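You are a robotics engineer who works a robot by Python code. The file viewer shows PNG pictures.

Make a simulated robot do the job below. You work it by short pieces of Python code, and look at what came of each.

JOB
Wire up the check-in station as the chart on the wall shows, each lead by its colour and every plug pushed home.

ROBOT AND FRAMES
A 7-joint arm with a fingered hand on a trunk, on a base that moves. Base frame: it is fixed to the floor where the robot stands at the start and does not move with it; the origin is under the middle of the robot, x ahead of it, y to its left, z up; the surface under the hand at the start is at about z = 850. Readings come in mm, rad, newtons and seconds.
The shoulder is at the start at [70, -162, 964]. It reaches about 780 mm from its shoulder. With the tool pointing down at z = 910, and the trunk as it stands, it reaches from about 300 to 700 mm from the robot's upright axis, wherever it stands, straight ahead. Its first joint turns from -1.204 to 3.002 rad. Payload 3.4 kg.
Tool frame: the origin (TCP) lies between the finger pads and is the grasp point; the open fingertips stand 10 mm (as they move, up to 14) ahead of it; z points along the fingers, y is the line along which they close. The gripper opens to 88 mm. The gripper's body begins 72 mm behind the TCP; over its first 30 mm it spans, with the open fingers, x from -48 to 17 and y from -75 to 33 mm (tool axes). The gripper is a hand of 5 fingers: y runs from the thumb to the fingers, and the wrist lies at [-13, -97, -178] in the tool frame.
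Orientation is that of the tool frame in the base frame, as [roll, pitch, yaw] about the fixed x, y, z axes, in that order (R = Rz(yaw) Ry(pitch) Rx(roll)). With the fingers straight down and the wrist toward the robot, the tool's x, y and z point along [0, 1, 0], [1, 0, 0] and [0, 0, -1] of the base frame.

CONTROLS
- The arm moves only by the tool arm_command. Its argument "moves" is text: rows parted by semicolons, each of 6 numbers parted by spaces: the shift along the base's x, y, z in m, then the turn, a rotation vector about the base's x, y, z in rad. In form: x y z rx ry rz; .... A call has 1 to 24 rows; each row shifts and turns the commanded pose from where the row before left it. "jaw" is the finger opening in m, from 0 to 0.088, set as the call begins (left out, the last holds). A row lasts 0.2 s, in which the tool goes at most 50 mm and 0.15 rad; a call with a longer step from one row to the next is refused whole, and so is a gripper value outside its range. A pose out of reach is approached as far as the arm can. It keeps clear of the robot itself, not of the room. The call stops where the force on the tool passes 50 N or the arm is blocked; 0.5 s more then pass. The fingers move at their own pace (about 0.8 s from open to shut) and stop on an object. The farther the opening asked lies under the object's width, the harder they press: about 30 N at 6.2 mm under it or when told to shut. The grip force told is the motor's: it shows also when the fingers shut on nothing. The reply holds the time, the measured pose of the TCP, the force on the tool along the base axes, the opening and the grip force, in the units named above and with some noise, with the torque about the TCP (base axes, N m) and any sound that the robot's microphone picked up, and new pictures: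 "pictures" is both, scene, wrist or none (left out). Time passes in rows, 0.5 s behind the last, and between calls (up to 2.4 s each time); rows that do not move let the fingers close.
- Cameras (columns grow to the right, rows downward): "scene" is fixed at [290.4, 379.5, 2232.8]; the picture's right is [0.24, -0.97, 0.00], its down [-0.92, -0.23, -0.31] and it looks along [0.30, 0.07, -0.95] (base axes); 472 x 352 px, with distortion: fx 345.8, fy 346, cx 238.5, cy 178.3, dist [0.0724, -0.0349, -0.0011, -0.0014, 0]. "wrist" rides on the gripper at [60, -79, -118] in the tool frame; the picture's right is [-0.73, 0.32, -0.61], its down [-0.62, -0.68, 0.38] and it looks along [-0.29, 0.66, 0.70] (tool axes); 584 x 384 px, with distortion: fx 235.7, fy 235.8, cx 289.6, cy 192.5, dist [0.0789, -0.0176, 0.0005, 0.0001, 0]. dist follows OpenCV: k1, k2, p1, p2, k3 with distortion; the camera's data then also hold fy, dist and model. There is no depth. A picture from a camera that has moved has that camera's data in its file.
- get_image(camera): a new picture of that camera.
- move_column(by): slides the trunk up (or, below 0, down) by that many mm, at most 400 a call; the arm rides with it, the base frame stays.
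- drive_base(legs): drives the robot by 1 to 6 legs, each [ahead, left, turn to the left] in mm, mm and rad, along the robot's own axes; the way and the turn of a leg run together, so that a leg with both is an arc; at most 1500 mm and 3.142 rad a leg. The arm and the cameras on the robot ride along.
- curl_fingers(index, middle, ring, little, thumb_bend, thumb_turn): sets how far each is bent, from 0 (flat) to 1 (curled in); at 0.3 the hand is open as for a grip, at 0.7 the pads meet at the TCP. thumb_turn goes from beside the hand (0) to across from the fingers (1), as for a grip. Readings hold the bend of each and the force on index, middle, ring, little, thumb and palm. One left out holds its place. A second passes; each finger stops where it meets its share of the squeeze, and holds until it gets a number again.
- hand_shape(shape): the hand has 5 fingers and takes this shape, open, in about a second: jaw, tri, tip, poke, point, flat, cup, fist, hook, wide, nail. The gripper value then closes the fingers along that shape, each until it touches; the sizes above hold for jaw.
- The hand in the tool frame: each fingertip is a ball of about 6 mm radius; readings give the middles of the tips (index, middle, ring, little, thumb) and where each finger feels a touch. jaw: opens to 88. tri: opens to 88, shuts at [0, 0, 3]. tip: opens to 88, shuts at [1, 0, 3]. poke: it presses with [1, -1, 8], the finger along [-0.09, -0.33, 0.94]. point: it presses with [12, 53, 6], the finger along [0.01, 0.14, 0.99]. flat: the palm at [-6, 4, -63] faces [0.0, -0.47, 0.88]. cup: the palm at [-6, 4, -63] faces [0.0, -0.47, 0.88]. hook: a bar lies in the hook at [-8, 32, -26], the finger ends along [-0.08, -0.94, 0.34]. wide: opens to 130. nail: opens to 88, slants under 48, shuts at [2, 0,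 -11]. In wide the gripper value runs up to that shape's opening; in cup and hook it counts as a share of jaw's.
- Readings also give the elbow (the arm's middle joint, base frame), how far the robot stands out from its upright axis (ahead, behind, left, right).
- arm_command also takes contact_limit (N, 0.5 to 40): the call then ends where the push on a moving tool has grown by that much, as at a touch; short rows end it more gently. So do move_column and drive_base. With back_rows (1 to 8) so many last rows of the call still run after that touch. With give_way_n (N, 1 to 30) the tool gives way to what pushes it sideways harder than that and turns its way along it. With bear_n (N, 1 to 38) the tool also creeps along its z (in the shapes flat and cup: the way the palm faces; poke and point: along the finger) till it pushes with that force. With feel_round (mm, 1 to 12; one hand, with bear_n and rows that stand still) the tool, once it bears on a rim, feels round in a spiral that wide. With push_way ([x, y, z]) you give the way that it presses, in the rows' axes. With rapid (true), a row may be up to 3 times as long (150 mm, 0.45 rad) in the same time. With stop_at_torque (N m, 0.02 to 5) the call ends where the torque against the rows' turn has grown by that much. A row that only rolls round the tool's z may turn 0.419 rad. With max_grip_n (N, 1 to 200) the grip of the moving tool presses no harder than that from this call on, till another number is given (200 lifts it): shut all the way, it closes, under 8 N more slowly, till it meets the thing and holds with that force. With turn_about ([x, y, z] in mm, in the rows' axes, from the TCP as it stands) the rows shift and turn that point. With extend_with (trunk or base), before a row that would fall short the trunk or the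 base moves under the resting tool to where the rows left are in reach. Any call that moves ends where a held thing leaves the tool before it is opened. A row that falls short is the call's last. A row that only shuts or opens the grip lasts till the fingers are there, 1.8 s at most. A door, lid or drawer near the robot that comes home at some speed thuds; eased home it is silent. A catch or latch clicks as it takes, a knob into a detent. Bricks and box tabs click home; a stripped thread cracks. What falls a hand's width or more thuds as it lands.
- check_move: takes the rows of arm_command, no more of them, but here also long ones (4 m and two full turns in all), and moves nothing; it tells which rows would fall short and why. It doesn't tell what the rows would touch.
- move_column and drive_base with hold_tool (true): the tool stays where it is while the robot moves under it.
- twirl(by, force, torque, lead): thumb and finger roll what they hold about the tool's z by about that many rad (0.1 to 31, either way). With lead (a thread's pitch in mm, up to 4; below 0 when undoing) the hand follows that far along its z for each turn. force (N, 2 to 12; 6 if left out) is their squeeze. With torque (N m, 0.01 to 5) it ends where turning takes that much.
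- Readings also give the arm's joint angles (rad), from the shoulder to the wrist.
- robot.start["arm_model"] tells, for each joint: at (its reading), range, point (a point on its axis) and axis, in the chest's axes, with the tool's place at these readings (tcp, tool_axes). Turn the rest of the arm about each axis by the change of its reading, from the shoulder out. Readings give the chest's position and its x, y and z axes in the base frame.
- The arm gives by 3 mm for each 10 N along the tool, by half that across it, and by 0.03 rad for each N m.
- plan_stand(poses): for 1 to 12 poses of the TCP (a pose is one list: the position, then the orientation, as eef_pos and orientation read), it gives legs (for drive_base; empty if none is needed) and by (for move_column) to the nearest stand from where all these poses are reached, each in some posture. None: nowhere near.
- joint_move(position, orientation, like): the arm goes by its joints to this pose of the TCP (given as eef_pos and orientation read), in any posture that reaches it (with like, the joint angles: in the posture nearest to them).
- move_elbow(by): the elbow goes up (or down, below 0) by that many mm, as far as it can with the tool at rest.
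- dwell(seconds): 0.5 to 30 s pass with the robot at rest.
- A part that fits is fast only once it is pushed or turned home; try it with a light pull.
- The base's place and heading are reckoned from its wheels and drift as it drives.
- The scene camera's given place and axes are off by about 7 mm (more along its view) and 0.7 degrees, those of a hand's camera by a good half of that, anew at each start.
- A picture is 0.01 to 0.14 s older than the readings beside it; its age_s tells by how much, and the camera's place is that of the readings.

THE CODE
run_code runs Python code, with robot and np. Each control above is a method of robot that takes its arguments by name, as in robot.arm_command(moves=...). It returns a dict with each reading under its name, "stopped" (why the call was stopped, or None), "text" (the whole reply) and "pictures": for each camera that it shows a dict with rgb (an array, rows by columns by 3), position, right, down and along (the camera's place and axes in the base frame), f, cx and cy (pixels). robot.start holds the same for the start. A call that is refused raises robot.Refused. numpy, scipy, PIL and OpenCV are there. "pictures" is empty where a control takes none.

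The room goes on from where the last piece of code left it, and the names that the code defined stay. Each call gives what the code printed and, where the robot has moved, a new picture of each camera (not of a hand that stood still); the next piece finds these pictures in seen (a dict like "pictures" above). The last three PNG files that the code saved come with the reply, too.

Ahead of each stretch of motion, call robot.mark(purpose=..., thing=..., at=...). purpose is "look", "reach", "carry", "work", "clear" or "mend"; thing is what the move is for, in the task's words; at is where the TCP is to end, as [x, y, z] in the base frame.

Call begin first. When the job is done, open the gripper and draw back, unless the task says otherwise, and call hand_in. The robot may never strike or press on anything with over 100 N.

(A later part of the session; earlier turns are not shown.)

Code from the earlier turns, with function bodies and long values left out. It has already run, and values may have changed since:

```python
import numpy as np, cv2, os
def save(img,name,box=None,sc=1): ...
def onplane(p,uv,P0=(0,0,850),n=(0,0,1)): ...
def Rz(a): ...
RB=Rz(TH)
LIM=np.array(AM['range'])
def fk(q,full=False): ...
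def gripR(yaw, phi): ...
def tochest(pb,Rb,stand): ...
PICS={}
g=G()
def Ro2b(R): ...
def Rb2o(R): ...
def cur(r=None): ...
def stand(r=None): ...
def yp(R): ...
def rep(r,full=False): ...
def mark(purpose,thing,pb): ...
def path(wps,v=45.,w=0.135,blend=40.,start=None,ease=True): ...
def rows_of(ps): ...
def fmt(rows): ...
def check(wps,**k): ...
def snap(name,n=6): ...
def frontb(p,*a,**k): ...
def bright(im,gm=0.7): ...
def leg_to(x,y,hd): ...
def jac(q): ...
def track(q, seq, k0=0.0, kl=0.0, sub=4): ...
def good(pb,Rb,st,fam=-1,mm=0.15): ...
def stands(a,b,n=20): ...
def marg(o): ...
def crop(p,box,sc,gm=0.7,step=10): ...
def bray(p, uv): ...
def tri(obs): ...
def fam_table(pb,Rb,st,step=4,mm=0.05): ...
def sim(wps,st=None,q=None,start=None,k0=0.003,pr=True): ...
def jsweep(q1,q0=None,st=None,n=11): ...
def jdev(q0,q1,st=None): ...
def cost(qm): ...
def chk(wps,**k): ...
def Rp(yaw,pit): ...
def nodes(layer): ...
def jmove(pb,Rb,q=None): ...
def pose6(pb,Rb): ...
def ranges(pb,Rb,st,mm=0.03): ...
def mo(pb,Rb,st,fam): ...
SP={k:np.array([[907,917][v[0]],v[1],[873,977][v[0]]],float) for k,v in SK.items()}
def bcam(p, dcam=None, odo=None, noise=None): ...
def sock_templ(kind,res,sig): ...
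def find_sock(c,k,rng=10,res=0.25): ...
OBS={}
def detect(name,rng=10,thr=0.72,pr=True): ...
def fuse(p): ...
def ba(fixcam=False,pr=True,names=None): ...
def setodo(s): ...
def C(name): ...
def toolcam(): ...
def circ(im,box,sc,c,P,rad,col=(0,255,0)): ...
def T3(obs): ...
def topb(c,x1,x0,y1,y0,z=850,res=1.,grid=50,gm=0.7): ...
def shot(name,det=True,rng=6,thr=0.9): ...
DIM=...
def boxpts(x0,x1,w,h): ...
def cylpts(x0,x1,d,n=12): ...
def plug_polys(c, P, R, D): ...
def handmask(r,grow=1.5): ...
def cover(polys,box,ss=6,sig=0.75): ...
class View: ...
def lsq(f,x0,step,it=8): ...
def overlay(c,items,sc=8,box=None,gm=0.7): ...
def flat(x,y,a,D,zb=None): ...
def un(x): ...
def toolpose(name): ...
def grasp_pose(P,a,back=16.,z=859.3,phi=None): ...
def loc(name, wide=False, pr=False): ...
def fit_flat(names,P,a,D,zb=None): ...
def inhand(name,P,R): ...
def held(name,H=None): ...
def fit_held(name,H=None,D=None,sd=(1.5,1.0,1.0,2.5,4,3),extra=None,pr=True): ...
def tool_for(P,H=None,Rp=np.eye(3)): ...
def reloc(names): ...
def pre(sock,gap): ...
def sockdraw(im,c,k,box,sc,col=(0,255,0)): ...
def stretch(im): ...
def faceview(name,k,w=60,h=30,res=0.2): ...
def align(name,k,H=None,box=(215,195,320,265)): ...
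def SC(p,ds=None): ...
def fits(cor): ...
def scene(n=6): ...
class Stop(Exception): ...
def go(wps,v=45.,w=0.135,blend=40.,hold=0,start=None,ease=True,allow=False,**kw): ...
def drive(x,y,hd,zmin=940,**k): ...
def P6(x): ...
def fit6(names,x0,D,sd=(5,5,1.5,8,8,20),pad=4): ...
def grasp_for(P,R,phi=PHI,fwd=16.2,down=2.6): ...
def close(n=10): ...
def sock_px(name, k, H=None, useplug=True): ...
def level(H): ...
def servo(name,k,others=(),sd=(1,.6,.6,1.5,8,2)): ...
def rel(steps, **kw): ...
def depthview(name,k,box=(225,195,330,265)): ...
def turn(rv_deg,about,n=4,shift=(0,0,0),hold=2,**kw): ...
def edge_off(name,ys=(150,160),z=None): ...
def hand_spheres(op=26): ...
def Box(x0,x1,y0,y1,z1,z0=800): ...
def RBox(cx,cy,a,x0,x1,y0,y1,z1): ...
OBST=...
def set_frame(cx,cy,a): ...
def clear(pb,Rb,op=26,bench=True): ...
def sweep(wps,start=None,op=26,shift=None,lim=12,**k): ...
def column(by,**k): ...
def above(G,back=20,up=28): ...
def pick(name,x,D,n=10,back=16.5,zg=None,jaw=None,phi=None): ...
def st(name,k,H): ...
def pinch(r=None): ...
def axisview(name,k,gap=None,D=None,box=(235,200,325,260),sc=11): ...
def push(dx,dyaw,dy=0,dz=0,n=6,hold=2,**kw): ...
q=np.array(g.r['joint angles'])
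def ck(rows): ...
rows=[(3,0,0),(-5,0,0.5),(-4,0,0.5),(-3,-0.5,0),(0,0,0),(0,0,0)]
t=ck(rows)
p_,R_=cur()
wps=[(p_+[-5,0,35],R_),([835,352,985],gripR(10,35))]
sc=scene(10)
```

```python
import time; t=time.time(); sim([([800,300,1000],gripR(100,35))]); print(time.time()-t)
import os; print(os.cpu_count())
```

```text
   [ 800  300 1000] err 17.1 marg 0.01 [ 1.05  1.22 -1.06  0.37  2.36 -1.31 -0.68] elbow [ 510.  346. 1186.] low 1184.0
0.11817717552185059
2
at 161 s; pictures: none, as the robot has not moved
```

```python
def ride(st,r=None):
    s0=stand(); p,R=cur(); pc,Rc=tochest(p,R,s0); Rn=Rz(np.radians(st[2])); return Rn@pc+[st[0],st[1],st[3]],Rn@Rc
def ev(wps,st,q=None,start=None,v=30,w=.1):
    q=np.array(g.r['joint angles']) if q is None else q; start=start or ride(st); out=[]
    for p_,R_ in wps:
        seq=[tochest(p,R.as_matrix(),st) for p,R in path([(p_,R_)],v=v,w=w,start=start,ease=False)]
        tr,e=track(q,seq,0.003,kl=0.1,sub=3); q=tr[-1]; start=(np.array(p_,float),R_)
        out.append((e,marg(tr),tr[:,3].min(),q))
        if e>15: break
    return out
def ins_pose(k,yaw=-10,phi=35,d=-14): return (SP[k]+[d,0,5],gripR(yaw,phi))
for k in ('PU12','sPOW'):
  print(k)
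  for hd in (10,25,40,55,70):
    for cz in (1150,1230,1310):
        s=''
        for dy in (150,225,300,375):
            st=(183,SP[k][1]+dy,hd,cz); o=ev([(SP[k]+[-70,0,90],gripR(5,35)),ins_pose(k,0,35,-35),ins_pose(k,-10,35,-5)],st)
            s+=' | %s'%('   fail    ' if len(o)<3 or o[-1][0]>2 else 'm%.2f q4 %.1f'%(min(o[1][1],o[2][1]),o[2][2]))
        print(hd,cz,s)
```

```text
PU12
10 1150  |    fail     |    fail     |    fail     | m0.01 q4 0.7
10 1230  |    fail     |    fail     | m0.00 q4 0.4 |    fail    
10 1310  |    fail     |    fail     |    fail     |    fail    
25 1150  |    fail     |    fail     |    fail     | m0.13 q4 1.0
25 1230  |    fail     |    fail     | m0.05 q4 0.9 | m0.28 q4 0.7
25 1310  |    fail     | m0.00 q4 0.3 |    fail     |    fail    
40 1150  |    fail     |    fail     | m0.08 q4 1.2 | m0.29 q4 1.1
40 1230  |    fail     | m0.02 q4 1.1 | m0.06 q4 1.0 | m0.11 q4 0.8
40 1310  |    fail     | m0.00 q4 0.8 |    fail     |    fail    
55 1150  |    fail     |    fail     | m0.08 q4 1.3 | m0.18 q4 1.1
55 1230  |    fail     |    fail     |    fail     |    fail    
55 1310  |    fail     |    fail     |    fail     |    fail    
70 1150  |    fail     | m0.05 q4 1.3 | m0.13 q4 1.2 | m0.15 q4 0.9
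70 1230  |    fail     |    fail     |    fail     |    fail    
70 1310  |    fail     |    fail     |    fail     |    fail    
sPOW
10 1150  |    fail     |    fail     |    fail     |    fail    
10 1230  |    fail     |    fail     |    fail     | m0.01 q4 0.5
10 1310  |    fail     |    fail     |    fail     |    fail    
25 1150  |    fail     |    fail     |    fail     |    fail    
25 1230  |    fail     |    fail     |    fail     | m0.11 q4 0.9
25 1310  |    fail     |    fail     | m0.04 q4 0.8 | m0.26 q4 0.6
40 1150  |    fail     |    fail     |    fail     | m0.10 q4 1.1
40 1230  |    fail     |    fail     | m0.06 q4 1.2 | m0.28 q4 1.0
40 1310  |    fail     | m0.01 q4 1.1 | m0.15 q4 1.0 | m0.22 q4 0.7
55 1150  |    fail     |    fail     | m0.18 q4 1.3 | m0.27 q4 1.1
55 1230  |    fail     | m0.06 q4 1.3 | m0.15 q4 1.2 | m0.26 q4 1.0
55 1310  |    fail     |    fail     |    fail     | m0.00 q4 0.7
70 1150  | m0.07 q4 1.4 | m0.10 q4 1.4 | m0.05 q4 1.2 | m0.07 q4 0.9
70 1230  |    fail     | m0.09 q4 1.3 | m0.16 q4 1.1 | m0.18 q4 0.8
70 1310  |    fail     |    fail     | m0.01 q4 0.9 |    fail
at 161 s; pictures: none, as the robot has not moved
```

```python
for k,czs in (('PU12',(1070,1120,1170,1220)),('sPOW',(1170,1220,1270))):
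  print(k)
  for hd in (30,40,50):
    for cz in czs:
        s=''
        for dy in (340,380,420,460):
            st=(183,SP[k][1]+dy,hd,cz); o=ev([(SP[k]+[-70,0,90],gripR(5,35)),ins_pose(k,0,35,-35),ins_pose(k,-10,35,-5)],st)
            s+=' | %s'%('   fail          ' if len(o)<3 or o[-1][0]>2 else 'm%.2f %.2f q4 %.1f'%(o[0][1],min(o[1][1],o[2][1]),o[2][2]))
        print(hd,cz,s)
st=(183,303+390,40,1150); print([ (round(a[0],1),a[3].round(2)) for a in ev([(SP['PU12']+[-70,0,90],gripR(5,35)),ins_pose('PU12',0,35,-35),ins_pose('PU12',-10,35,-5)],st)]); print(LIM)
```

```text
PU12
30 1070  |    fail           | m0.05 0.01 q4 1.1 | m0.17 0.12 q4 1.0 | m0.20 0.24 q4 0.9
30 1120  | m0.04 0.01 q4 1.2 | m0.17 0.12 q4 1.1 | m0.20 0.23 q4 1.0 | m0.20 0.36 q4 0.8
30 1170  | m0.14 0.12 q4 1.1 | m0.20 0.23 q4 1.0 | m0.20 0.35 q4 0.8 | m0.20 0.49 q4 0.6
30 1220  | m0.20 0.23 q4 0.9 | m0.20 0.33 q4 0.8 | m0.20 0.39 q4 0.6 |    fail          
40 1070  | m0.13 0.02 q4 1.3 | m0.18 0.14 q4 1.2 | m0.20 0.26 q4 1.1 | m0.20 0.38 q4 0.9
40 1120  | m0.17 0.13 q4 1.2 | m0.20 0.25 q4 1.1 | m0.20 0.38 q4 1.0 | m0.20 0.50 q4 0.8
40 1170  | m0.19 0.20 q4 1.1 | m0.20 0.24 q4 1.0 | m0.20 0.31 q4 0.9 | m0.20 0.42 q4 0.7
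40 1220  | m0.17 0.10 q4 1.0 | m0.20 0.13 q4 0.9 | m0.20 0.19 q4 0.7 | m0.20 0.13 q4 0.2
50 1070  | m0.17 0.22 q4 1.3 | m0.19 0.32 q4 1.2 | m0.20 0.32 q4 1.0 | m0.20 0.34 q4 0.8
50 1120  | m0.18 0.21 q4 1.2 | m0.20 0.27 q4 1.1 | m0.20 0.36 q4 1.0 | m0.20 0.40 q4 0.7
50 1170  | m0.20 0.09 q4 1.1 | m0.20 0.14 q4 1.0 | m0.20 0.20 q4 0.8 | m0.20 0.32 q4 0.6
50 1220  |    fail           |    fail           | m0.11 0.00 q4 0.6 |    fail          
sPOW
30 1170  |    fail           | m0.05 0.05 q4 1.0 | m0.17 0.16 q4 0.9 | m0.20 0.28 q4 0.7
30 1220  | m0.05 0.05 q4 1.0 | m0.17 0.16 q4 0.9 | m0.20 0.28 q4 0.8 | m0.20 0.42 q4 0.6
30 1270  | m0.15 0.15 q4 0.9 | m0.20 0.28 q4 0.8 | m0.20 0.41 q4 0.6 |    fail          
40 1170  | m0.13 0.04 q4 1.2 | m0.19 0.16 q4 1.1 | m0.20 0.28 q4 0.9 | m0.20 0.40 q4 0.7
40 1220  | m0.18 0.15 q4 1.1 | m0.20 0.27 q4 1.0 | m0.20 0.40 q4 0.8 | m0.20 0.53 q4 0.6
40 1270  | m0.20 0.26 q4 1.0 | m0.20 0.31 q4 0.9 | m0.20 0.39 q4 0.7 | m0.20 0.22 q4 0.3
50 1170  | m0.17 0.23 q4 1.2 | m0.19 0.34 q4 1.1 | m0.20 0.37 q4 0.9 | m0.20 0.40 q4 0.6
50 1220  | m0.19 0.25 q4 1.1 | m0.20 0.32 q4 1.0 | m0.20 0.42 q4 0.8 | m0.20 0.46 q4 0.5
50 1270  | m0.20 0.12 q4 1.0 | m0.20 0.18 q4 0.9 | m0.20 0.27 q4 0.7 |    fail          
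[(0.0, array([ 0.83,  1.96, -1.35,  1.6 ,  0.84, -0.94,  2.55])), (0.0, array([ 0.8 ,  1.69, -1.45,  1.31,  0.78, -0.9 ,  2.69])), (0.0, array([ 0.86,  1.51, -1.35,  1.04,  0.83, -1.06,  2.6 ]))]
[[-1.15192  2.96706]
 [-0.40143  2.56563]
 [-2.56563  2.56563]
 [ 0.03491  2.51327]
 [-2.86234  2.86234]
 [-1.41372  1.41372]
 [-3.00197  3.00197]]
at 161 s; pictures: none, as the robot has not moved
```

```python
def yawpath(p0,a0,p1,a1,phi=35,step=60):
    n=max(1,int(np.ceil(abs(a1-a0)/step))); return [(np.array(p0,float)+(np.array(p1,float)-p0)*t,gripR(a0+(a1-a0)*t,phi)) for t in np.linspace(0,1,n+1)[1:]]
def evpick(G,a,st):
    s=ride(st); a0=yp(s[1])[0]; A=above(G); wps=yawpath(s[0],a0,A[0]+[0,0,70],a)+[A,G]
    o=ev(wps,st,start=s); ok=len(o)==len(wps) and max(x[0] for x in o)<3
    return ok,min(x[1] for x in o),min(x[2] for x in o),o[-1][3]
G=grasp_pose([540-12,180-7,0],210,20,860.6)
res=[]
for x in (100,183):
  for y in (300,400,500,600):
    for hd in (-10,15,40):
      for cz in (1150,1237,1320):
        st=(x,y,hd,cz); ok,m,q4,q=evpick(G,210,st)
        if ok: res.append((round(m,2),round(q4,2),st,q.round(2)))
for r_ in sorted(res,key=lambda a:-a[0])[:25]: print(r_)
```

```text
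(np.float64(0.2), np.float64(1.58), (183, 300, 40, 1150), array([-0.74,  2.08, -0.35,  1.86, -0.26,  1.01,  1.32]))
(np.float64(0.14), np.float64(1.36), (183, 300, 40, 1320), array([ 0.57,  1.23, -1.51,  1.36, -0.83,  1.15,  1.55]))
(np.float64(0.08), np.float64(1.19), (183, 400, 40, 1320), array([ 0.72,  1.31, -1.93,  1.19, -0.57,  1.18,  1.16]))
(np.float64(0.03), np.float64(1.4), (183, 400, 40, 1237), array([ 0.11,  1.57, -1.08,  1.51, -0.76,  1.26,  1.38]))
(np.float64(0.02), np.float64(1.48), (183, 400, 40, 1150), array([-0.32,  1.93, -0.8 ,  1.72, -0.45,  1.2 ,  1.22]))
at 161 s; pictures: none, as the robot has not moved
```

```python
res=[];t=time.time()
for x in (60,183):
  for y in (-150,-30,90,210):
    for hd in (0,30,60,90):
      for cz in (1150,1237,1320):
        st=(x,y,hd,cz)
        sh=np.array([x,y,cz])+Rz(np.radians(hd))@[69,-161,0]
        if np.linalg.norm(sh-[686,153,1000])>545: continue
        ok,m,q4,q=evpick(G,210,st)
        if ok: res.append((round(m,2),round(q4,2),st,q.round(2)))
print(time.time()-t)
for r_ in sorted(res,key=lambda a:-a[0])[:25]: print(r_)
```

```text
6.4861156940460205
(np.float64(0.2), np.float64(1.5), (183, -150, 90, 1150), array([ 1.04,  1.6 , -1.61,  1.56,  2.64, -0.96, -0.98]))
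(np.float64(0.2), np.float64(1.0), (183, -150, 90, 1320), array([ 0.25,  1.11, -0.87,  1.  , -0.63,  1.05,  1.9 ]))
(np.float64(0.2), np.float64(1.17), (183, -30, 60, 1320), array([ 0.66,  0.9 , -1.27,  1.17,  2.22, -1.07, -1.1 ]))
(np.float64(0.2), np.float64(1.58), (183, -30, 90, 1150), array([ 0.27,  1.9 , -1.32,  1.82, -0.01,  0.84,  1.55]))
(np.float64(0.2), np.float64(1.58), (183, -30, 90, 1237), array([ 0.78,  1.65, -1.87,  1.62, -0.08,  0.81,  1.52]))
(np.float64(0.2), np.float64(1.58), (183, 90, 60, 1150), array([-0.82,  2.13, -0.25,  1.92,  0.08,  0.81,  1.4 ]))
(np.float64(0.2), np.float64(1.42), (183, 90, 60, 1320), array([ 0.59,  1.19, -1.49,  1.42, -0.68,  0.92,  1.77]))
(np.float64(0.2), np.float64(1.58), (183, 90, 90, 1150), array([ 0.92,  2.12, -2.02,  1.91, -0.29,  0.94,  1.52]))
(np.float64(0.2), np.float64(1.58), (183, 210, 60, 1150), array([ 0.09,  1.9 , -1.12,  1.95, -0.38,  0.94,  1.51]))
(np.float64(0.2), np.float64(1.58), (183, 210, 60, 1237), array([ 0.52,  1.62, -1.57,  1.75, -0.54,  0.92,  1.55]))
(np.float64(0.2), np.float64(1.46), (183, 210, 60, 1320), array([ 0.96,  1.33, -2.28,  1.46, -0.2 ,  0.86,  1.21]))
(np.float64(0.19), np.float64(1.47), (183, -30, 60, 1237), array([ 0.74,  1.07, -1.24,  1.49,  2.18, -1.07, -0.87]))
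(np.float64(0.1), np.float64(0.99), (183, -150, 60, 1237), array([ 0.97,  0.71, -1.33,  1.04,  2.18, -1.18, -0.87]))
(np.float64(0.07), np.float64(1.58), (183, -30, 60, 1150), array([ 0.87,  1.21, -1.2 ,  1.7 ,  2.19, -1.14, -0.67]))
(np.float64(0.07), np.float64(1.1), (183, 90, 30, 1320), array([ 0.88,  0.57, -1.54,  1.1 ,  2.1 , -1.23, -1.16]))
(np.float64(0.04), np.float64(1.58), (183, 90, 90, 1237), array([ 1.48,  2.02, -2.53,  1.7 , -0.46,  0.91,  1.56]))
(np.float64(0.02), np.float64(1.58), (183, 210, 90, 1150), array([ 1.06,  2.34, -2.3 ,  1.81, -0.42,  1.11,  1.31]))
(np.float64(0.0), np.float64(1.22), (183, -150, 60, 1150), array([ 1.1 ,  0.84, -1.31,  1.29,  2.17, -1.22, -0.64]))
(np.float64(0.0), np.float64(0.97), (183, -30, 30, 1237), array([ 1.09,  0.34, -1.56,  1.03,  2.16, -1.27, -0.93]))
(np.float64(0.0), np.float64(1.4), (183, 90, 30, 1237), array([ 1.  ,  0.72, -1.52,  1.42,  2.1 , -1.25, -0.93]))
at 161 s; pictures: none, as the robot has not moved
```

```python
def ridepose(T,st):
    s0=stand(); pc,Rc=tochest(T[0],T[1],(st[0],st[1],st[2],s0[3])); Rn=Rz(np.radians(s0[2])); return Rn@pc+[s0[0],s0[1],s0[3]],Rn@Rc
def arc(st,n=14):
    s0=stand(); a,b,th=leg_to(*st[:3]); out=[]
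    for t in np.linspace(0,1,n):
        h=th*t
        d=np.array([a*t,b*t]) if abs(th)<1e-4 else np.array([[np.sin(h),-(1-np.cos(h))],[1-np.cos(h),np.sin(h)]])@[a,b]/th
        p=Rz(np.radians(s0[2]))@np.r_[d,0]; out.append((s0[0]+p[0],s0[1]+p[1],s0[2]+np.degrees(h),s0[3]))
    return out
def drivesweep(st,T=None,op=26):
    T=T or cur(); pc,Rc=tochest(T[0],T[1],stand()); w=(1e9,); pts=[]
    for s in arc(st):
        Rn=Rz(np.radians(s[2])); p=Rn@pc+[s[0],s[1],s[3]]; pts.append(p)
        for a,(d,i) in clear(p,Rn@Rc,op).items():
            if d<w[0]: w=(round(float(d)),a,int(i),p.round().tolist())
    print('   drive: clearance',w,'base x max %.0f'%max(s[0] for s in arc(st)),'hand',[p.round().tolist() for p in (pts[0],pts[len(pts)//2],pts[-1])]); return w[0]
def safe(wps,lim=3,op=26,**k):
    d=sweep(wps,op=op,**k); t=chk(wps); 
    if d<lim or not t.startswith('every'): raise Stop('unsafe: %.0f %s'%(d,t))
OBST['fork']=RBox(845,335,0,-4,4,-12,12,893); OBST['rail']=RBox(845,410,0,-10,10,-160,160,868)
st=(183,535,36); T=(np.array([835,140,1000.]),gripR(0,35)); T0=ridepose(T,st); print(T0[0],yp(T0[1])); print(chk([T0])); sweep([T0]); drivesweep(st,T0)
q1,_,_=sim([T0])
for cz in (1237,1200):
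    o=ev([ins_pose('cPOW',-6,35,-22),ins_pose('cPOW',-12,35,-5)],st+(cz,),q=q1,start=(T[0]+[0,0,cz-1237],T[1])); print([(round(a[1],2),a[3].round(2)) for a in o])
    Gb=grasp_pose([570-13,388+7,0],150,20,861); A=above(Gb)
    wps=[(np.array([820,138,960.]),gripR(0,35))]+yawpath([820,138,960.],0,A[0]+[0,0,50],150)+[A,Gb]
    o2=ev(wps,st+(cz,),q=o[-1][3],start=ins_pose('cPOW',-12,35,-5)); print('  blue',[(round(a[0]),round(a[1],2)) for a in o2],o2[-1][3].round(2))
```

```text
[ 699.32081914  138.13594368 1000.        ] (np.float64(-16.2), np.float64(35.0), np.float64(-0.0))
every row is in reach
   clearance: all over 12
   drive: clearance (78, 'upper', 0, [835.0, 140.0, 1000.0]) base x max 183 hand [[699.0, 138.0, 1000.0], [772.0, 134.0, 1000.0], [835.0, 140.0, 1000.0]]
   [ 699.  138. 1000.] err 0.0 marg 0.20 [ 0.78  1.77 -1.34  1.53  0.75 -1.02  2.69] elbow [ 390.  275. 1266.] low 1191.0
[(np.float64(0.25), array([ 0.73,  1.33, -1.39,  0.92,  0.74, -0.88,  2.72])), (np.float64(0.28), array([ 0.8 ,  1.19, -1.36,  0.67,  0.79, -0.92,  2.61]))]
  blue [(0, np.float64(0.15)), (0, np.float64(0.04)), (0, np.float64(0.16)), (0, np.float64(0.45)), (0, np.float64(0.22)), (0, np.float64(0.08))] [ 1.51  1.72 -2.49  1.68 -0.23  0.72  1.71]
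[(np.float64(0.3), array([ 0.76,  1.42, -1.35,  1.05,  0.74, -0.96,  2.68])), (np.float64(0.32), array([ 0.83,  1.3 , -1.32,  0.84,  0.77, -1.02,  2.6 ]))]
  blue [(0, np.float64(0.25)), (0, np.float64(0.22)), (0, np.float64(0.31)), (0, np.float64(0.43)), (0, np.float64(0.51)), (0, np.float64(0.49))] [ 1.18  1.79 -2.08  1.78 -0.3   0.73  1.82]
at 161 s; pictures: scene, wrist
```

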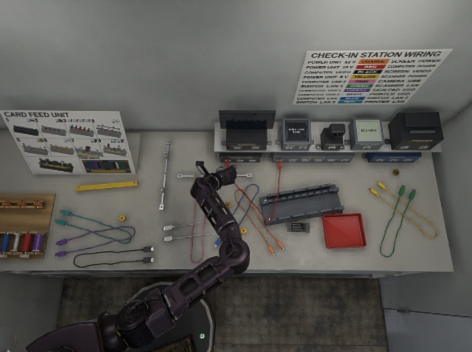

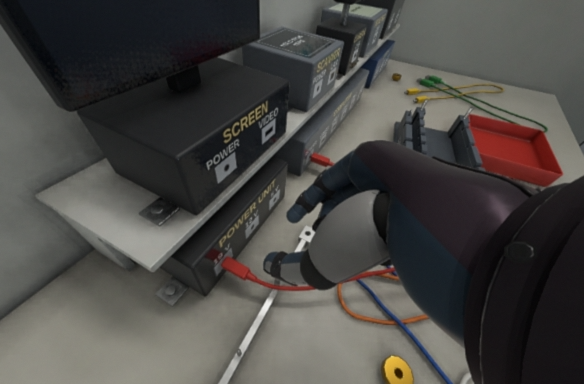

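```python
T=(np.array([838,140,1005.]),gripR(0,35)); T0=ridepose(T,st)
mark('reach','red lead plug in COMPUTER POWER',[881,139,880])
safe([T0]); go([T0])
drive(*st)
column(-50); print(stand())
shot('r1x',rng=10,thr=0.85); reloc(['r1x'])
save(cv2.resize(bright(PICS['r1x']['rgb']).astype(np.uint8),None,fx=2,fy=2,interpolation=cv2.INTER_CUBIC),'a.png')
```

```text
clearance: all over 12
t 162.9 tcp [ 701.9  136.1 1005.1] yaw/tilt/roll [-16.0, 35.0, 0.2] F [-0.5  0.8 -0.2] w 26.1 gf 0.0 q [ 0.84  1.78 -1.36  1.53  0.75 -1.04  2.66] stop: None
     joints allow a turn about the tool's z of: [1.047, -1.396]
     stops so far: 1, the hardest at 54 N
t 164.8 tcp [ 838.9  140.7 1005.6] yaw/tilt/roll [0.3, 34.9, 0.3] F [-0.5 -0.2  0.5] w 26.1 gf 0.0 q [ 0.84  1.77 -1.36  1.53  0.75 -1.04  2.66] stop: None
     stops so far: 1, the hardest at 54 N
   stand [ 178.4  534.3   36.3 1238.4]
t 166.0 tcp [838.6 142.7 957. ] yaw/tilt/roll [0.3, 34.9, 0.2] F [ 0.  -0.6  0.4] w 26.1 gf 0.1 q [ 0.87  1.77 -1.38  1.53  0.74 -1.04  2.66] stop: None
     stops so far: 1, the hardest at 54 N
(np.float64(178.34073299354552), np.float64(534.085994040812), np.float64(36.25795076951733), 1190.9)
r1x  cPOW(1.0,1.2|0.58) cVID(1.2,1.2|0.84) USB1(2.0,1.8|0.81) USB2(2.8,2.2|0.74) USB3(4.5,2.8|0.70) scPOW(1.2,0.5|0.96) scLAN(1.2,0.8|0.97) cam(3.0,1.0|0.95) sign(6.0,1.5|0.85)
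   odo -0.18 [2.8 1.9 0. ] rms 0.41
at 166 s; pictures: scene, wrist, a.png
```

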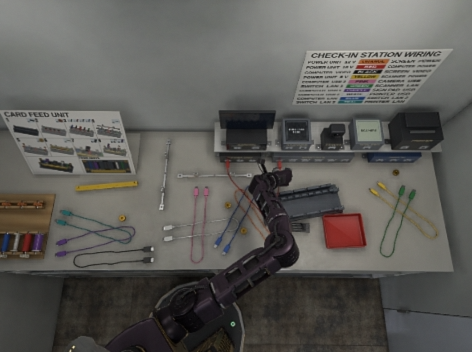

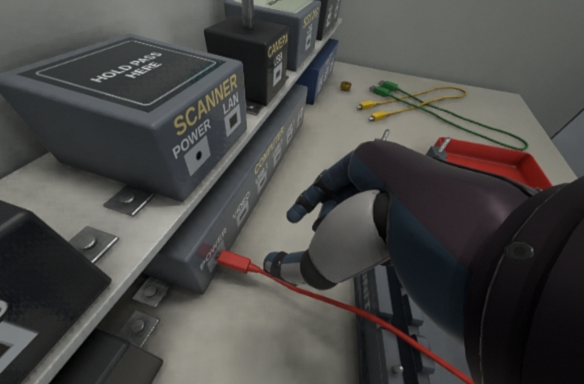

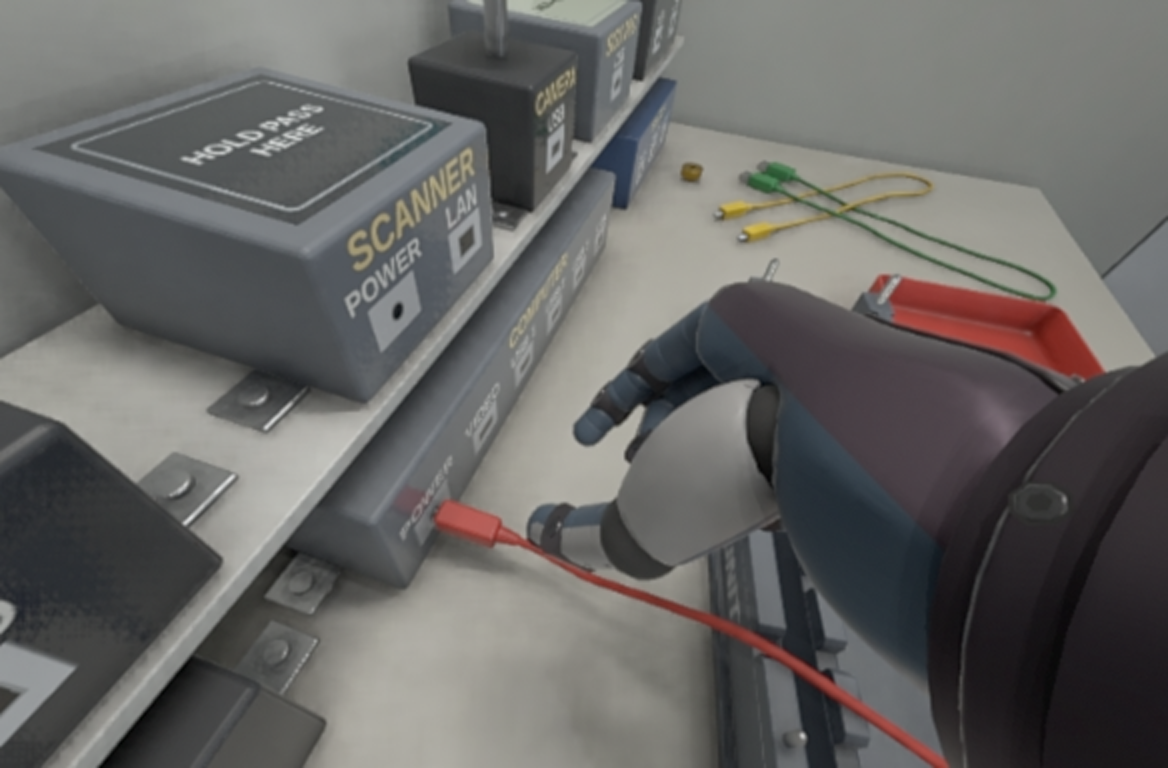

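```python
x,e=fit6(['r1x'],np.r_[SP['cPOW']-[4,0,0],0,0,0],dict(DIM['p'],tl=3),sd=(5,1.5,1.5,3,3,3),pad=3); print((x-np.r_[SP['cPOW'],0,0,0]).round(1),e)
G=(np.array([x[0]-20,SP['cPOW'][1]+0.3,879.0]),gripR(-5,35))
wps=[(G[0]+[-8,0,26],G[1]),G]; safe(wps)
go(wps,v=26,blend=15,hold=1)
print(pinch())
r=close(14); print(pinch())
g.D=DIM['p']; shot('r1y',rng=4); loc('r1y',pr=True); save(axisview('r1y','cPOW',4),'a.png')
```

```text
[-3.8 -0.6 -0.6 -2.3 -1.   1.4] 0.5745100242636975
   clearance: all over 12
t 167.9 tcp [882.7 139.  877. ] yaw/tilt/roll [-5.0, 35.2, 0.0] F [ 0.5 -0.  -0.7] w 26.1 gf 0.0 q [ 0.81  1.46 -1.41  1.11  0.74 -0.96  2.7 ] stop: None
     joints allow a turn about the tool's z of: [0.873, -1.047]
     stops so far: 1, the hardest at 54 N
(array([884.75171575, 139.5514338 , 874.18247095]), array([ 2.59172102, 40.12621269,  0.24502556]))
t 169.7 tcp [883.  139.  876.7] yaw/tilt/roll [-5.1, 35.2, -0.0] F [ 0.2 -0.8 -0.5] w 8.4 gf 14.1 q [ 0.81  1.46 -1.41  1.11  0.74 -0.96  2.7 ] stop: None
     mean force: [0.13, -0.06, 0.04]
     touch: [[0.0, 7.2, 2.8], -, -, -, [0.1, -4.4, 1.9]]
     joints allow a turn about the tool's z of: [0.873, -1.047]
     stops so far: 1, the hardest at 54 N
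    [12.6, 0.0, 0.0, 0.1, 12.4, 0.0] [0.6, 11.0, 2.4] [-0.8, -8.7, 2.3]
(array([884.16308907, 137.69150723, 874.72217076]), array([ 0.56202684, 19.72827346, -0.73440585]))
r1y  scPOW(-0.2,-0.8|0.95)
   loc r1y [ 0.1 -0.1  0.6] [ 0.03  0.01 -0.  ] rms 0.08
at 170 s; pictures: scene, wrist, a.png
```

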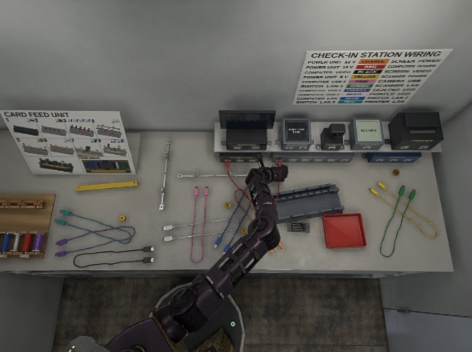

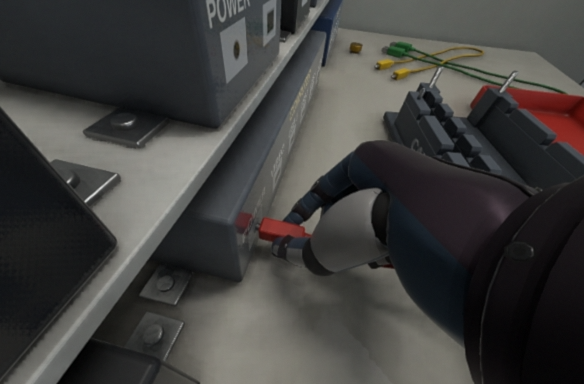

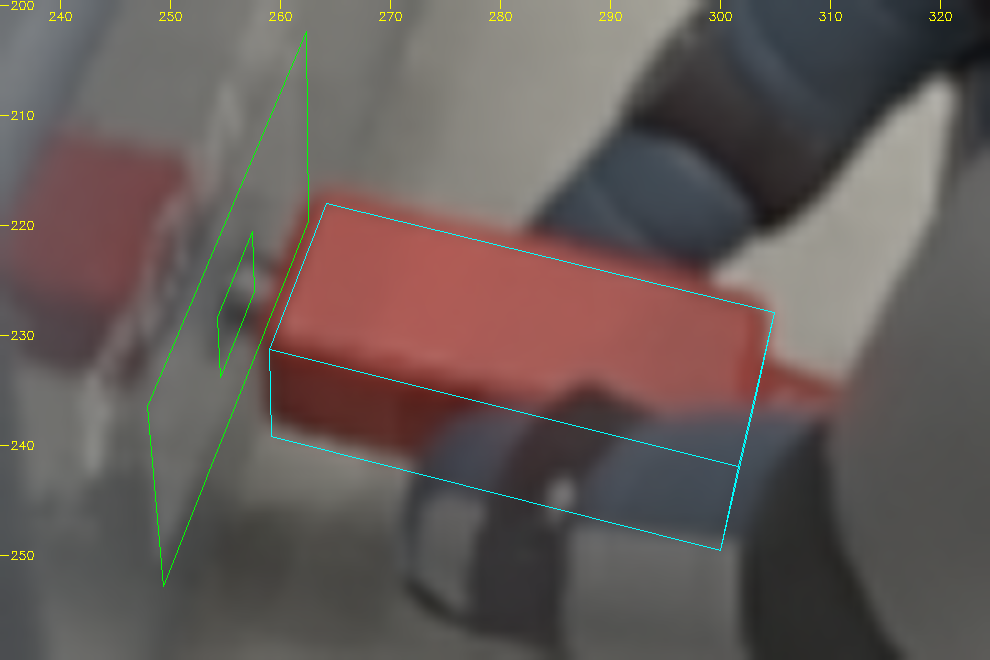

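```python
mark('work','red lead plug into COMPUTER POWER',cur()[0]+[5,0,0])
r=push(12,-6,dy=1.8,dz=-0.5,n=8,hold=2,max_grip_n=16,jaw=0.0)
shot('r1z',rng=4); loc('r1z',pr=True); save(axisview('r1z','cPOW',0),'a.png')
```

```text
t 171.9 tcp [889.  139.  878.3] yaw/tilt/roll [-11.1, 34.9, -0.1] F [-12.9   1.   -0.4] w 8.2 gf 16.1 q [ 0.85  1.37 -1.38  0.97  0.77 -1.05  2.66] stop: None
     mean force: [-12.26, -2.13, -0.07]
     touch: [[-0.5, 8.1, 3.0], -, -, -, [-1.9, -3.9, 2.5]]
     joints allow a turn about the tool's z of: [0.524, -1.396]
     heard: snap
     stops so far: 1, the hardest at 54 N
    [15.3, 0.1, 0.0, 0.0, 17.1, 0.1] [0.6, 11.0, 2.4] [-2.9, -7.1, 2.0] M [ 0.017  0.068 -0.03 ]
   pinch [888.9 137.  875.8] line -1.3
r1z  scPOW(-0.8,-0.8|0.92)
   loc r1z [ 0.2 -0.1  0.4] [ 0.02  0.01 -0.01] rms 0.06
at 172 s; pictures: scene, wrist, a.png
```

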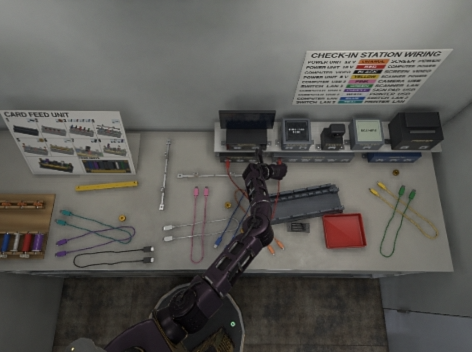

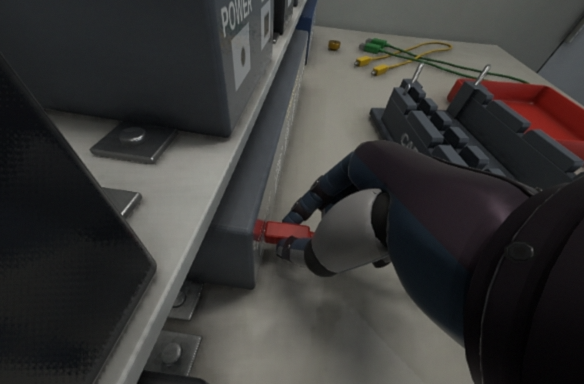

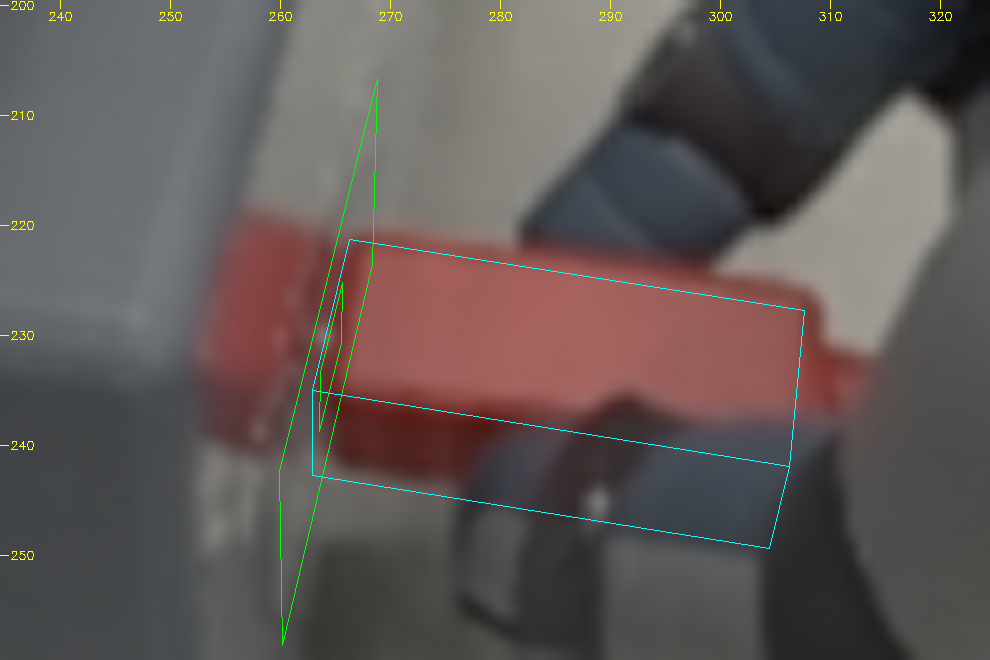

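```python
def force(r=None): r=r or g.r; return Ro2b(np.eye(3))@np.array(r.get('mean force',r['ft_force']))
def pull(thing,dyaw=4,extra=2.2,c=0.68):
    x0=pinch()[0][0]; d=-force()[0]*c+extra; mark('work',thing+': light pull',cur()[0]+[-2,0,0])
    r=push(-d,dyaw,dy=-1.5,dz=0.5,n=4,hold=2); print('   PULL %.1f N, pinch moved %.1f'%(force()[0],pinch()[0][0]-x0))
    if force()[0]<2: raise Stop('pull not felt')
def letgo(thing,wps,jaw=0.028,**k):
    mark('clear',thing,wps[0][0]); rel([(1.5,0,0),(0,0,0)],jaw=jaw)
pull('red lead plug')
p_,R_=cur(); up=(p_+[-22,0,55],R_)
letgo('red lead plug',[up])
Gb=grasp_pose([570-13,388+7,0],150,20,861); A=above(Gb,20,36)
wps=[(p_+[-6,0,25],R_),(np.array([820,150,985.]),gripR(5,35))]+yawpath([820,150,985.],5,A[0]+[0,0,75],150)+[A]
safe(wps); sim(wps)
```

```text
t 173.2 tcp [885.1 141.4 877.1] yaw/tilt/roll [-6.7, 34.8, -0.2] F [1.6 0.8 0.4] w 8.1 gf 16.0 q [ 0.82  1.44 -1.39  1.08  0.75 -0.99  2.68] stop: None
     mean force: [0.22, 1.93, 0.81]
     touch: [[1.7, 8.3, 2.9], -, -, -, [3.2, -4.6, 2.9]]
     joints allow a turn about the tool's z of: [0.698, -1.222]
     stops so far: 1, the hardest at 54 N
    [14.3, 0.1, 0.0, 0.0, 16.2, 0.0] [2.4, 10.5, 2.9] [3.0, -7.3, 1.5] M [ 0.007 -0.012  0.07 ]
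   pinch [888.3 139.4 876.8] line -5.8
   PULL 0.7 N, pinch moved -0.6
Traceback (most recent call last):
  File "code127", line 9, in <module>
    pull('red lead plug')
    ~~~~^^^^^^^^^^^^^^^^^
  File "code127", line 6, in pull
    if force()[0]<2: raise Stop('pull not felt')
                     ^^^^^^^^^^^^^^^^^^^^^^^^^^^
Stop: pull not felt
at 173 s; pictures: scene, wrist
```

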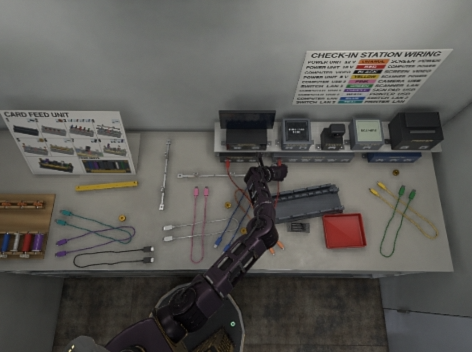

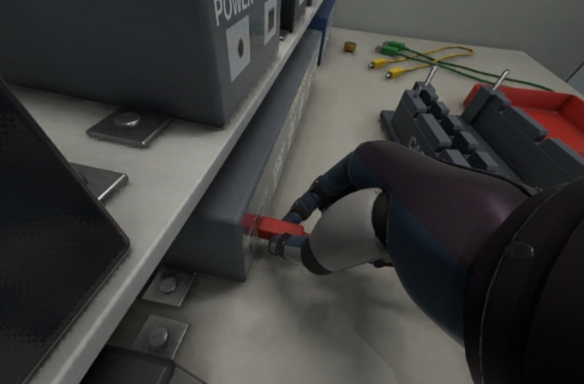

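```python
def pull(thing,dyaw=4,extra=3.3,c=0.82,dy=-2.0):
    x0=pinch()[0][0]; d=-force()[0]*c+extra; mark('work',thing+': light pull',cur()[0]+[-2,0,0])
    r=push(-d,dyaw,dy=dy,dz=0.3,n=4 if d>6 else 2,hold=2); print('   PULL %.1f N, pinch moved %.1f'%(force()[0],pinch()[0][0]-x0))
    if force()[0]<2: raise Stop('pull not felt')
pull('red lead plug',dyaw=1,extra=4,dy=-0.3)
p_,R_=cur(); up=(p_+[-22,0,55],R_)
letgo('red lead plug',[up])
p_,R_=cur()
Gb=grasp_pose([570-13,388+7,0],150,20,861); A=above(Gb,20,36)
wps=[(p_+[-6,0,25],R_),(np.array([820,150,985.]),gripR(5,35))]+yawpath([820,150,985.],5,A[0]+[0,0,75],150)+[A]
sweep(wps); print(chk(wps)); sim(wps)
```

```text
t 174.3 tcp [882.7 140.2 876.8] yaw/tilt/roll [-5.8, 34.8, -0.1] F [ 5.9  1.9 -0.1] w 7.9 gf 16.1 q [ 0.8   1.45 -1.4   1.1   0.74 -0.98  2.7 ] stop: None
     mean force: [5.11, 3.91, -0.2]
     touch: [[1.6, 7.2, 2.6], -, -, -, [3.4, -5.9, 2.3]]
     joints allow a turn about the tool's z of: [0.873, -1.222]
     stops so far: 1, the hardest at 54 N
    [13.4, 0.0, 0.0, 0.0, 15.8, 0.1] [2.4, 10.5, 2.9] [4.6, -8.5, 2.8] M [0.036 0.022 0.12 ]
   pinch [887.1 138.7 876.5] line -11.1
   PULL 5.9 N, pinch moved -1.3
t 175.4 tcp [881.3 138.8 877. ] yaw/tilt/roll [-6.2, 34.8, -0.1] F [ 0.5 -0.5  0.1] w 29.4 gf 0.0 q [ 0.8   1.45 -1.4   1.09  0.74 -0.98  2.69] stop: None
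     joints allow a turn about the tool's z of: [0.873, -1.222]
     stops so far: 1, the hardest at 54 N
    [0.0, 0.0, 0.0, 0.0, 0.1, 0.0] [1.1, 19.8, 3.3] [1.0, -22.4, 2.6]
   clearance: all over 12
every row is in reach
   [875. 139. 902.] err 0.0 marg 0.34 [ 0.83  1.5  -1.37  1.15  0.76 -1.02  2.65] elbow [ 543.  223. 1162.] low 1146.0
   [820. 150. 985.] err 0.0 marg 0.34 [ 0.85  1.87 -1.35  1.65  0.76 -1.01  2.61] elbow [ 473.  175. 1240.] low 1162.0
   [744. 225. 981.] err 0.0 marg 0.39 [ 0.9   2.16 -1.62  1.92  0.37 -0.23  2.43] elbow [ 396.  157. 1282.] low 1240.0
   [668. 300. 976.] err 0.0 marg 0.37 [ 0.86  2.16 -1.66  1.85  0.09  0.49  2.15] elbow [ 397.  159. 1287.] low 1282.0
   [592. 375. 972.] err 0.0 marg 0.40 [ 0.7   2.02 -1.42  1.88 -0.26  0.91  1.99] elbow [ 447.  172. 1277.] low 1277.0
   [592. 375. 897.] err 0.0 marg 0.50 [ 0.72  1.85 -1.6   1.77 -0.2   0.82  1.81] elbow [ 478.  177. 1234.] low 1234.0
at 175 s; pictures: scene, wrist
```

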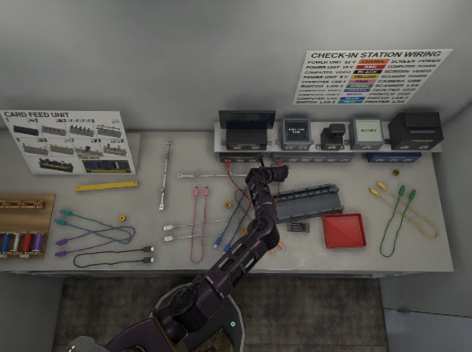

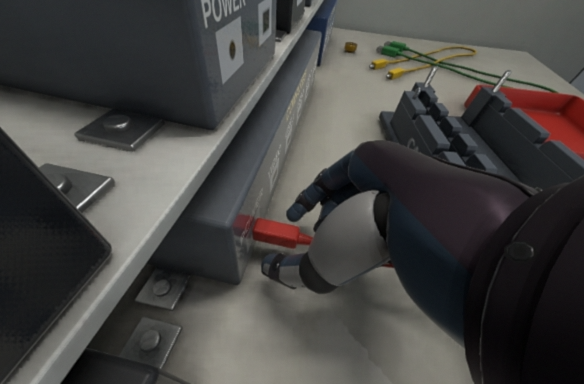

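```python
sc=scene(10); save(topb(sc,860,460,560,100,z=857,res=0.5),'b.png')
mark('reach','blue lead plug',Gb[0])
go(wps,jaw=0.032,hold=1)
shot('b1a',det=False)
save(crop(C('b1a'),[190,150,390,330],5),'a.png')
```

```text
t 180.6 tcp [592.4 374.2 913.2] yaw/tilt/roll [150.2, 35.3, -0.2] F [-0.9 -1.6  0. ] w 32.2 gf 0.0 q [ 0.69  1.9  -1.54  1.83 -0.21  0.83  1.85] stop: None
     joints allow a turn about the tool's z of: [1.571, -0.698]
     stops so far: 1, the hardest at 54 N
t 181.2 tcp [595.2 374.5 896.2] yaw/tilt/roll [150.3, 35.2, -0.1] F [0.  0.2 0.3] w 32.2 gf 0.1 q [ 0.69  1.86 -1.57  1.79 -0.19  0.81  1.81] stop: None
     joints allow a turn about the tool's z of: [1.745, -0.698]
     stops so far: 1, the hardest at 54 N
at 181 s; pictures: scene, wrist, b.png, a.png
```

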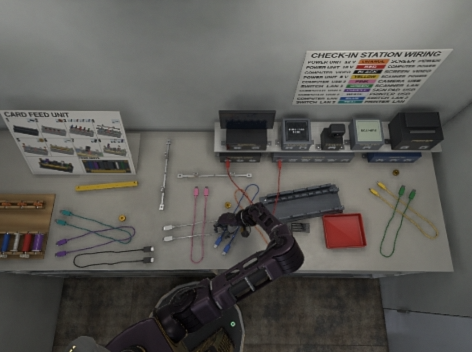

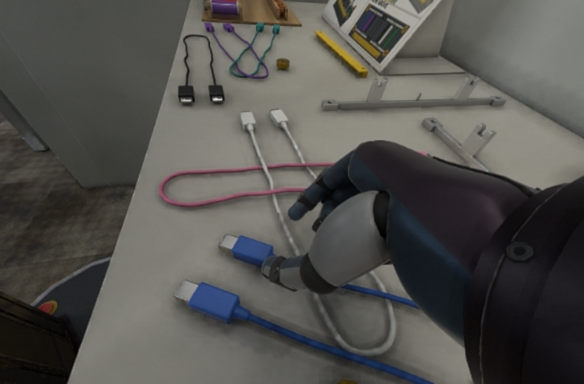

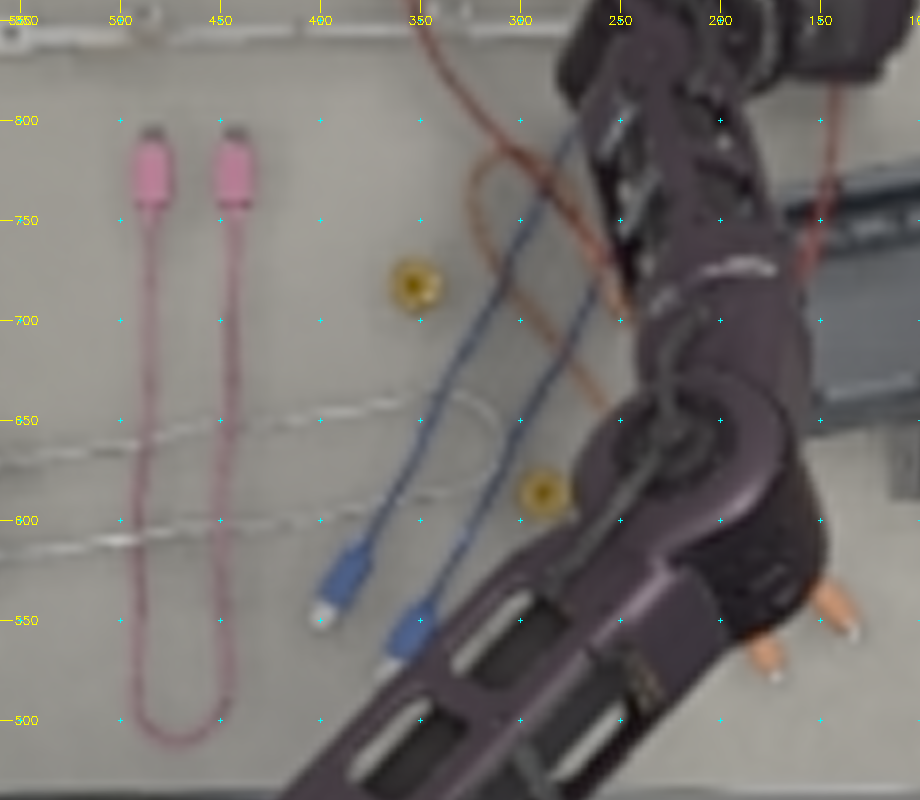

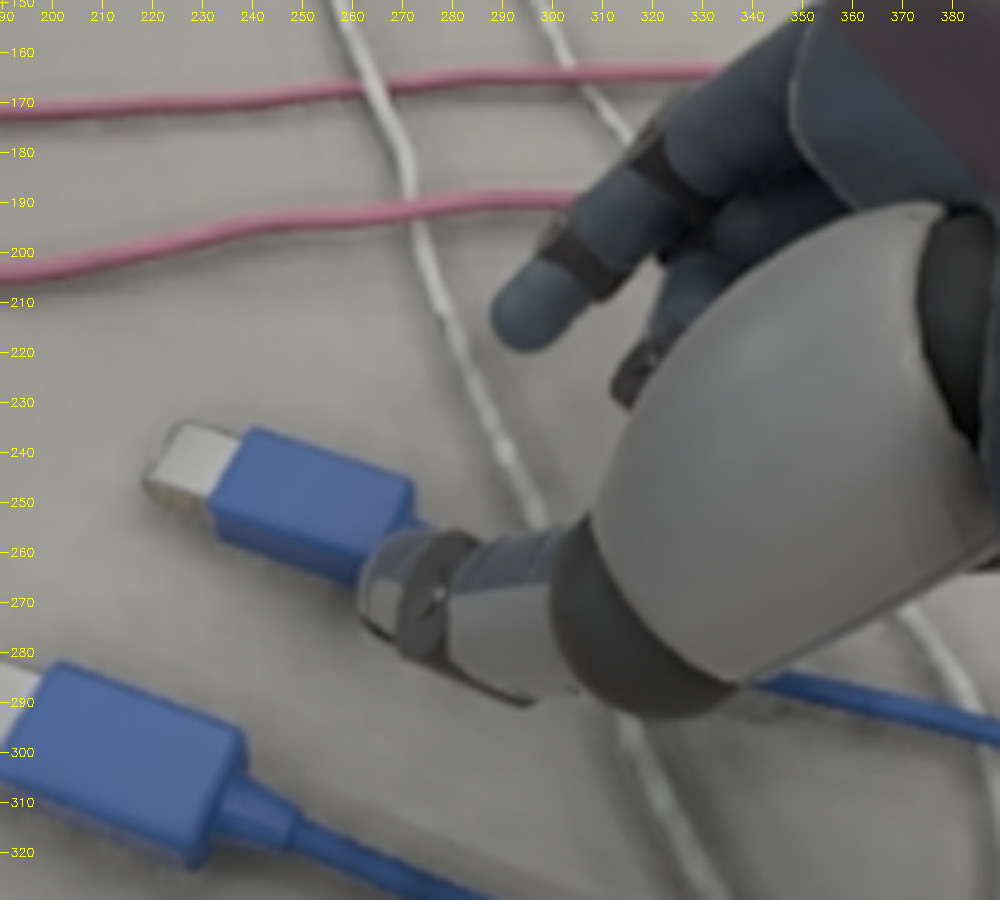

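```python
a=crop(C('b1a'),[240,140,330,220],7); b=crop(C('r2c'),[290,290,430,384],6)
c_=crop(C('r2s'),[325,255,450,350],6)
H_=max(a.shape[0],b.shape[0],c_.shape[0]); pad=lambda im:np.pad(im,((0,H_-im.shape[0]),(0,0),(0,0)))
save(np.hstack([pad(a),pad(b)]),'a.png'); save(c_,'b.png')
c=C('b1a'); print(onplane(c,(237,243),(0,0,863)),onplane(c,(196,291),(0,0,863)))
def fit_dims(name,xs,D0,keys=('L','W','H','tl','tw','th')):
    n=len(xs); x=np.r_[np.ravel(xs),[D0[k] for k in keys]].astype(float)
    def un(x): D=dict(D0,**dict(zip(keys,x[3*n:]))); return [flat(*x[3*i:3*i+3],D) for i in range(n)],D
    for it in range(3):
        Ps,D=un(x); V=[View(C(name),*P,D,r=PICS[name]['r']) for P in Ps]
        def f(x,rb):
            Ps,D=un(x); return np.concatenate([rb(v.res(*P,D)) for v,P in zip(V,Ps)])
        x,e=lsq(f,x,[.3,.3,1]*n+[.3]*len(keys))
    Ps,D=un(x); print(x.round(1),'rms %.2f'%e); return x[:3*n].reshape(n,3),D
p1=onplane(c,(237,243),(0,0,863))[0]; p2=onplane(c,(196,291),(0,0,863))[0]
xs,Dl=fit_dims('b1a',[[p1[0],p1[1],152],[p2[0],p2[1],150]],DIM['l'])
save(overlay(c,[flat(*x,Dl)+(Dl,) for x in xs],sc=8,box=[165,220,290,335]),'c.png')
```

```text
[[560.77602339 393.70498922 863.        ]] [[533.22569478 362.0915923  863.        ]]
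[559.3 395.2 151.4 531.6 362.2 150.9  28.2  14.7  10.7  10.5  10.8   7.1] rms 0.48
at 181 s; pictures: a.png, b.png, c.png
```

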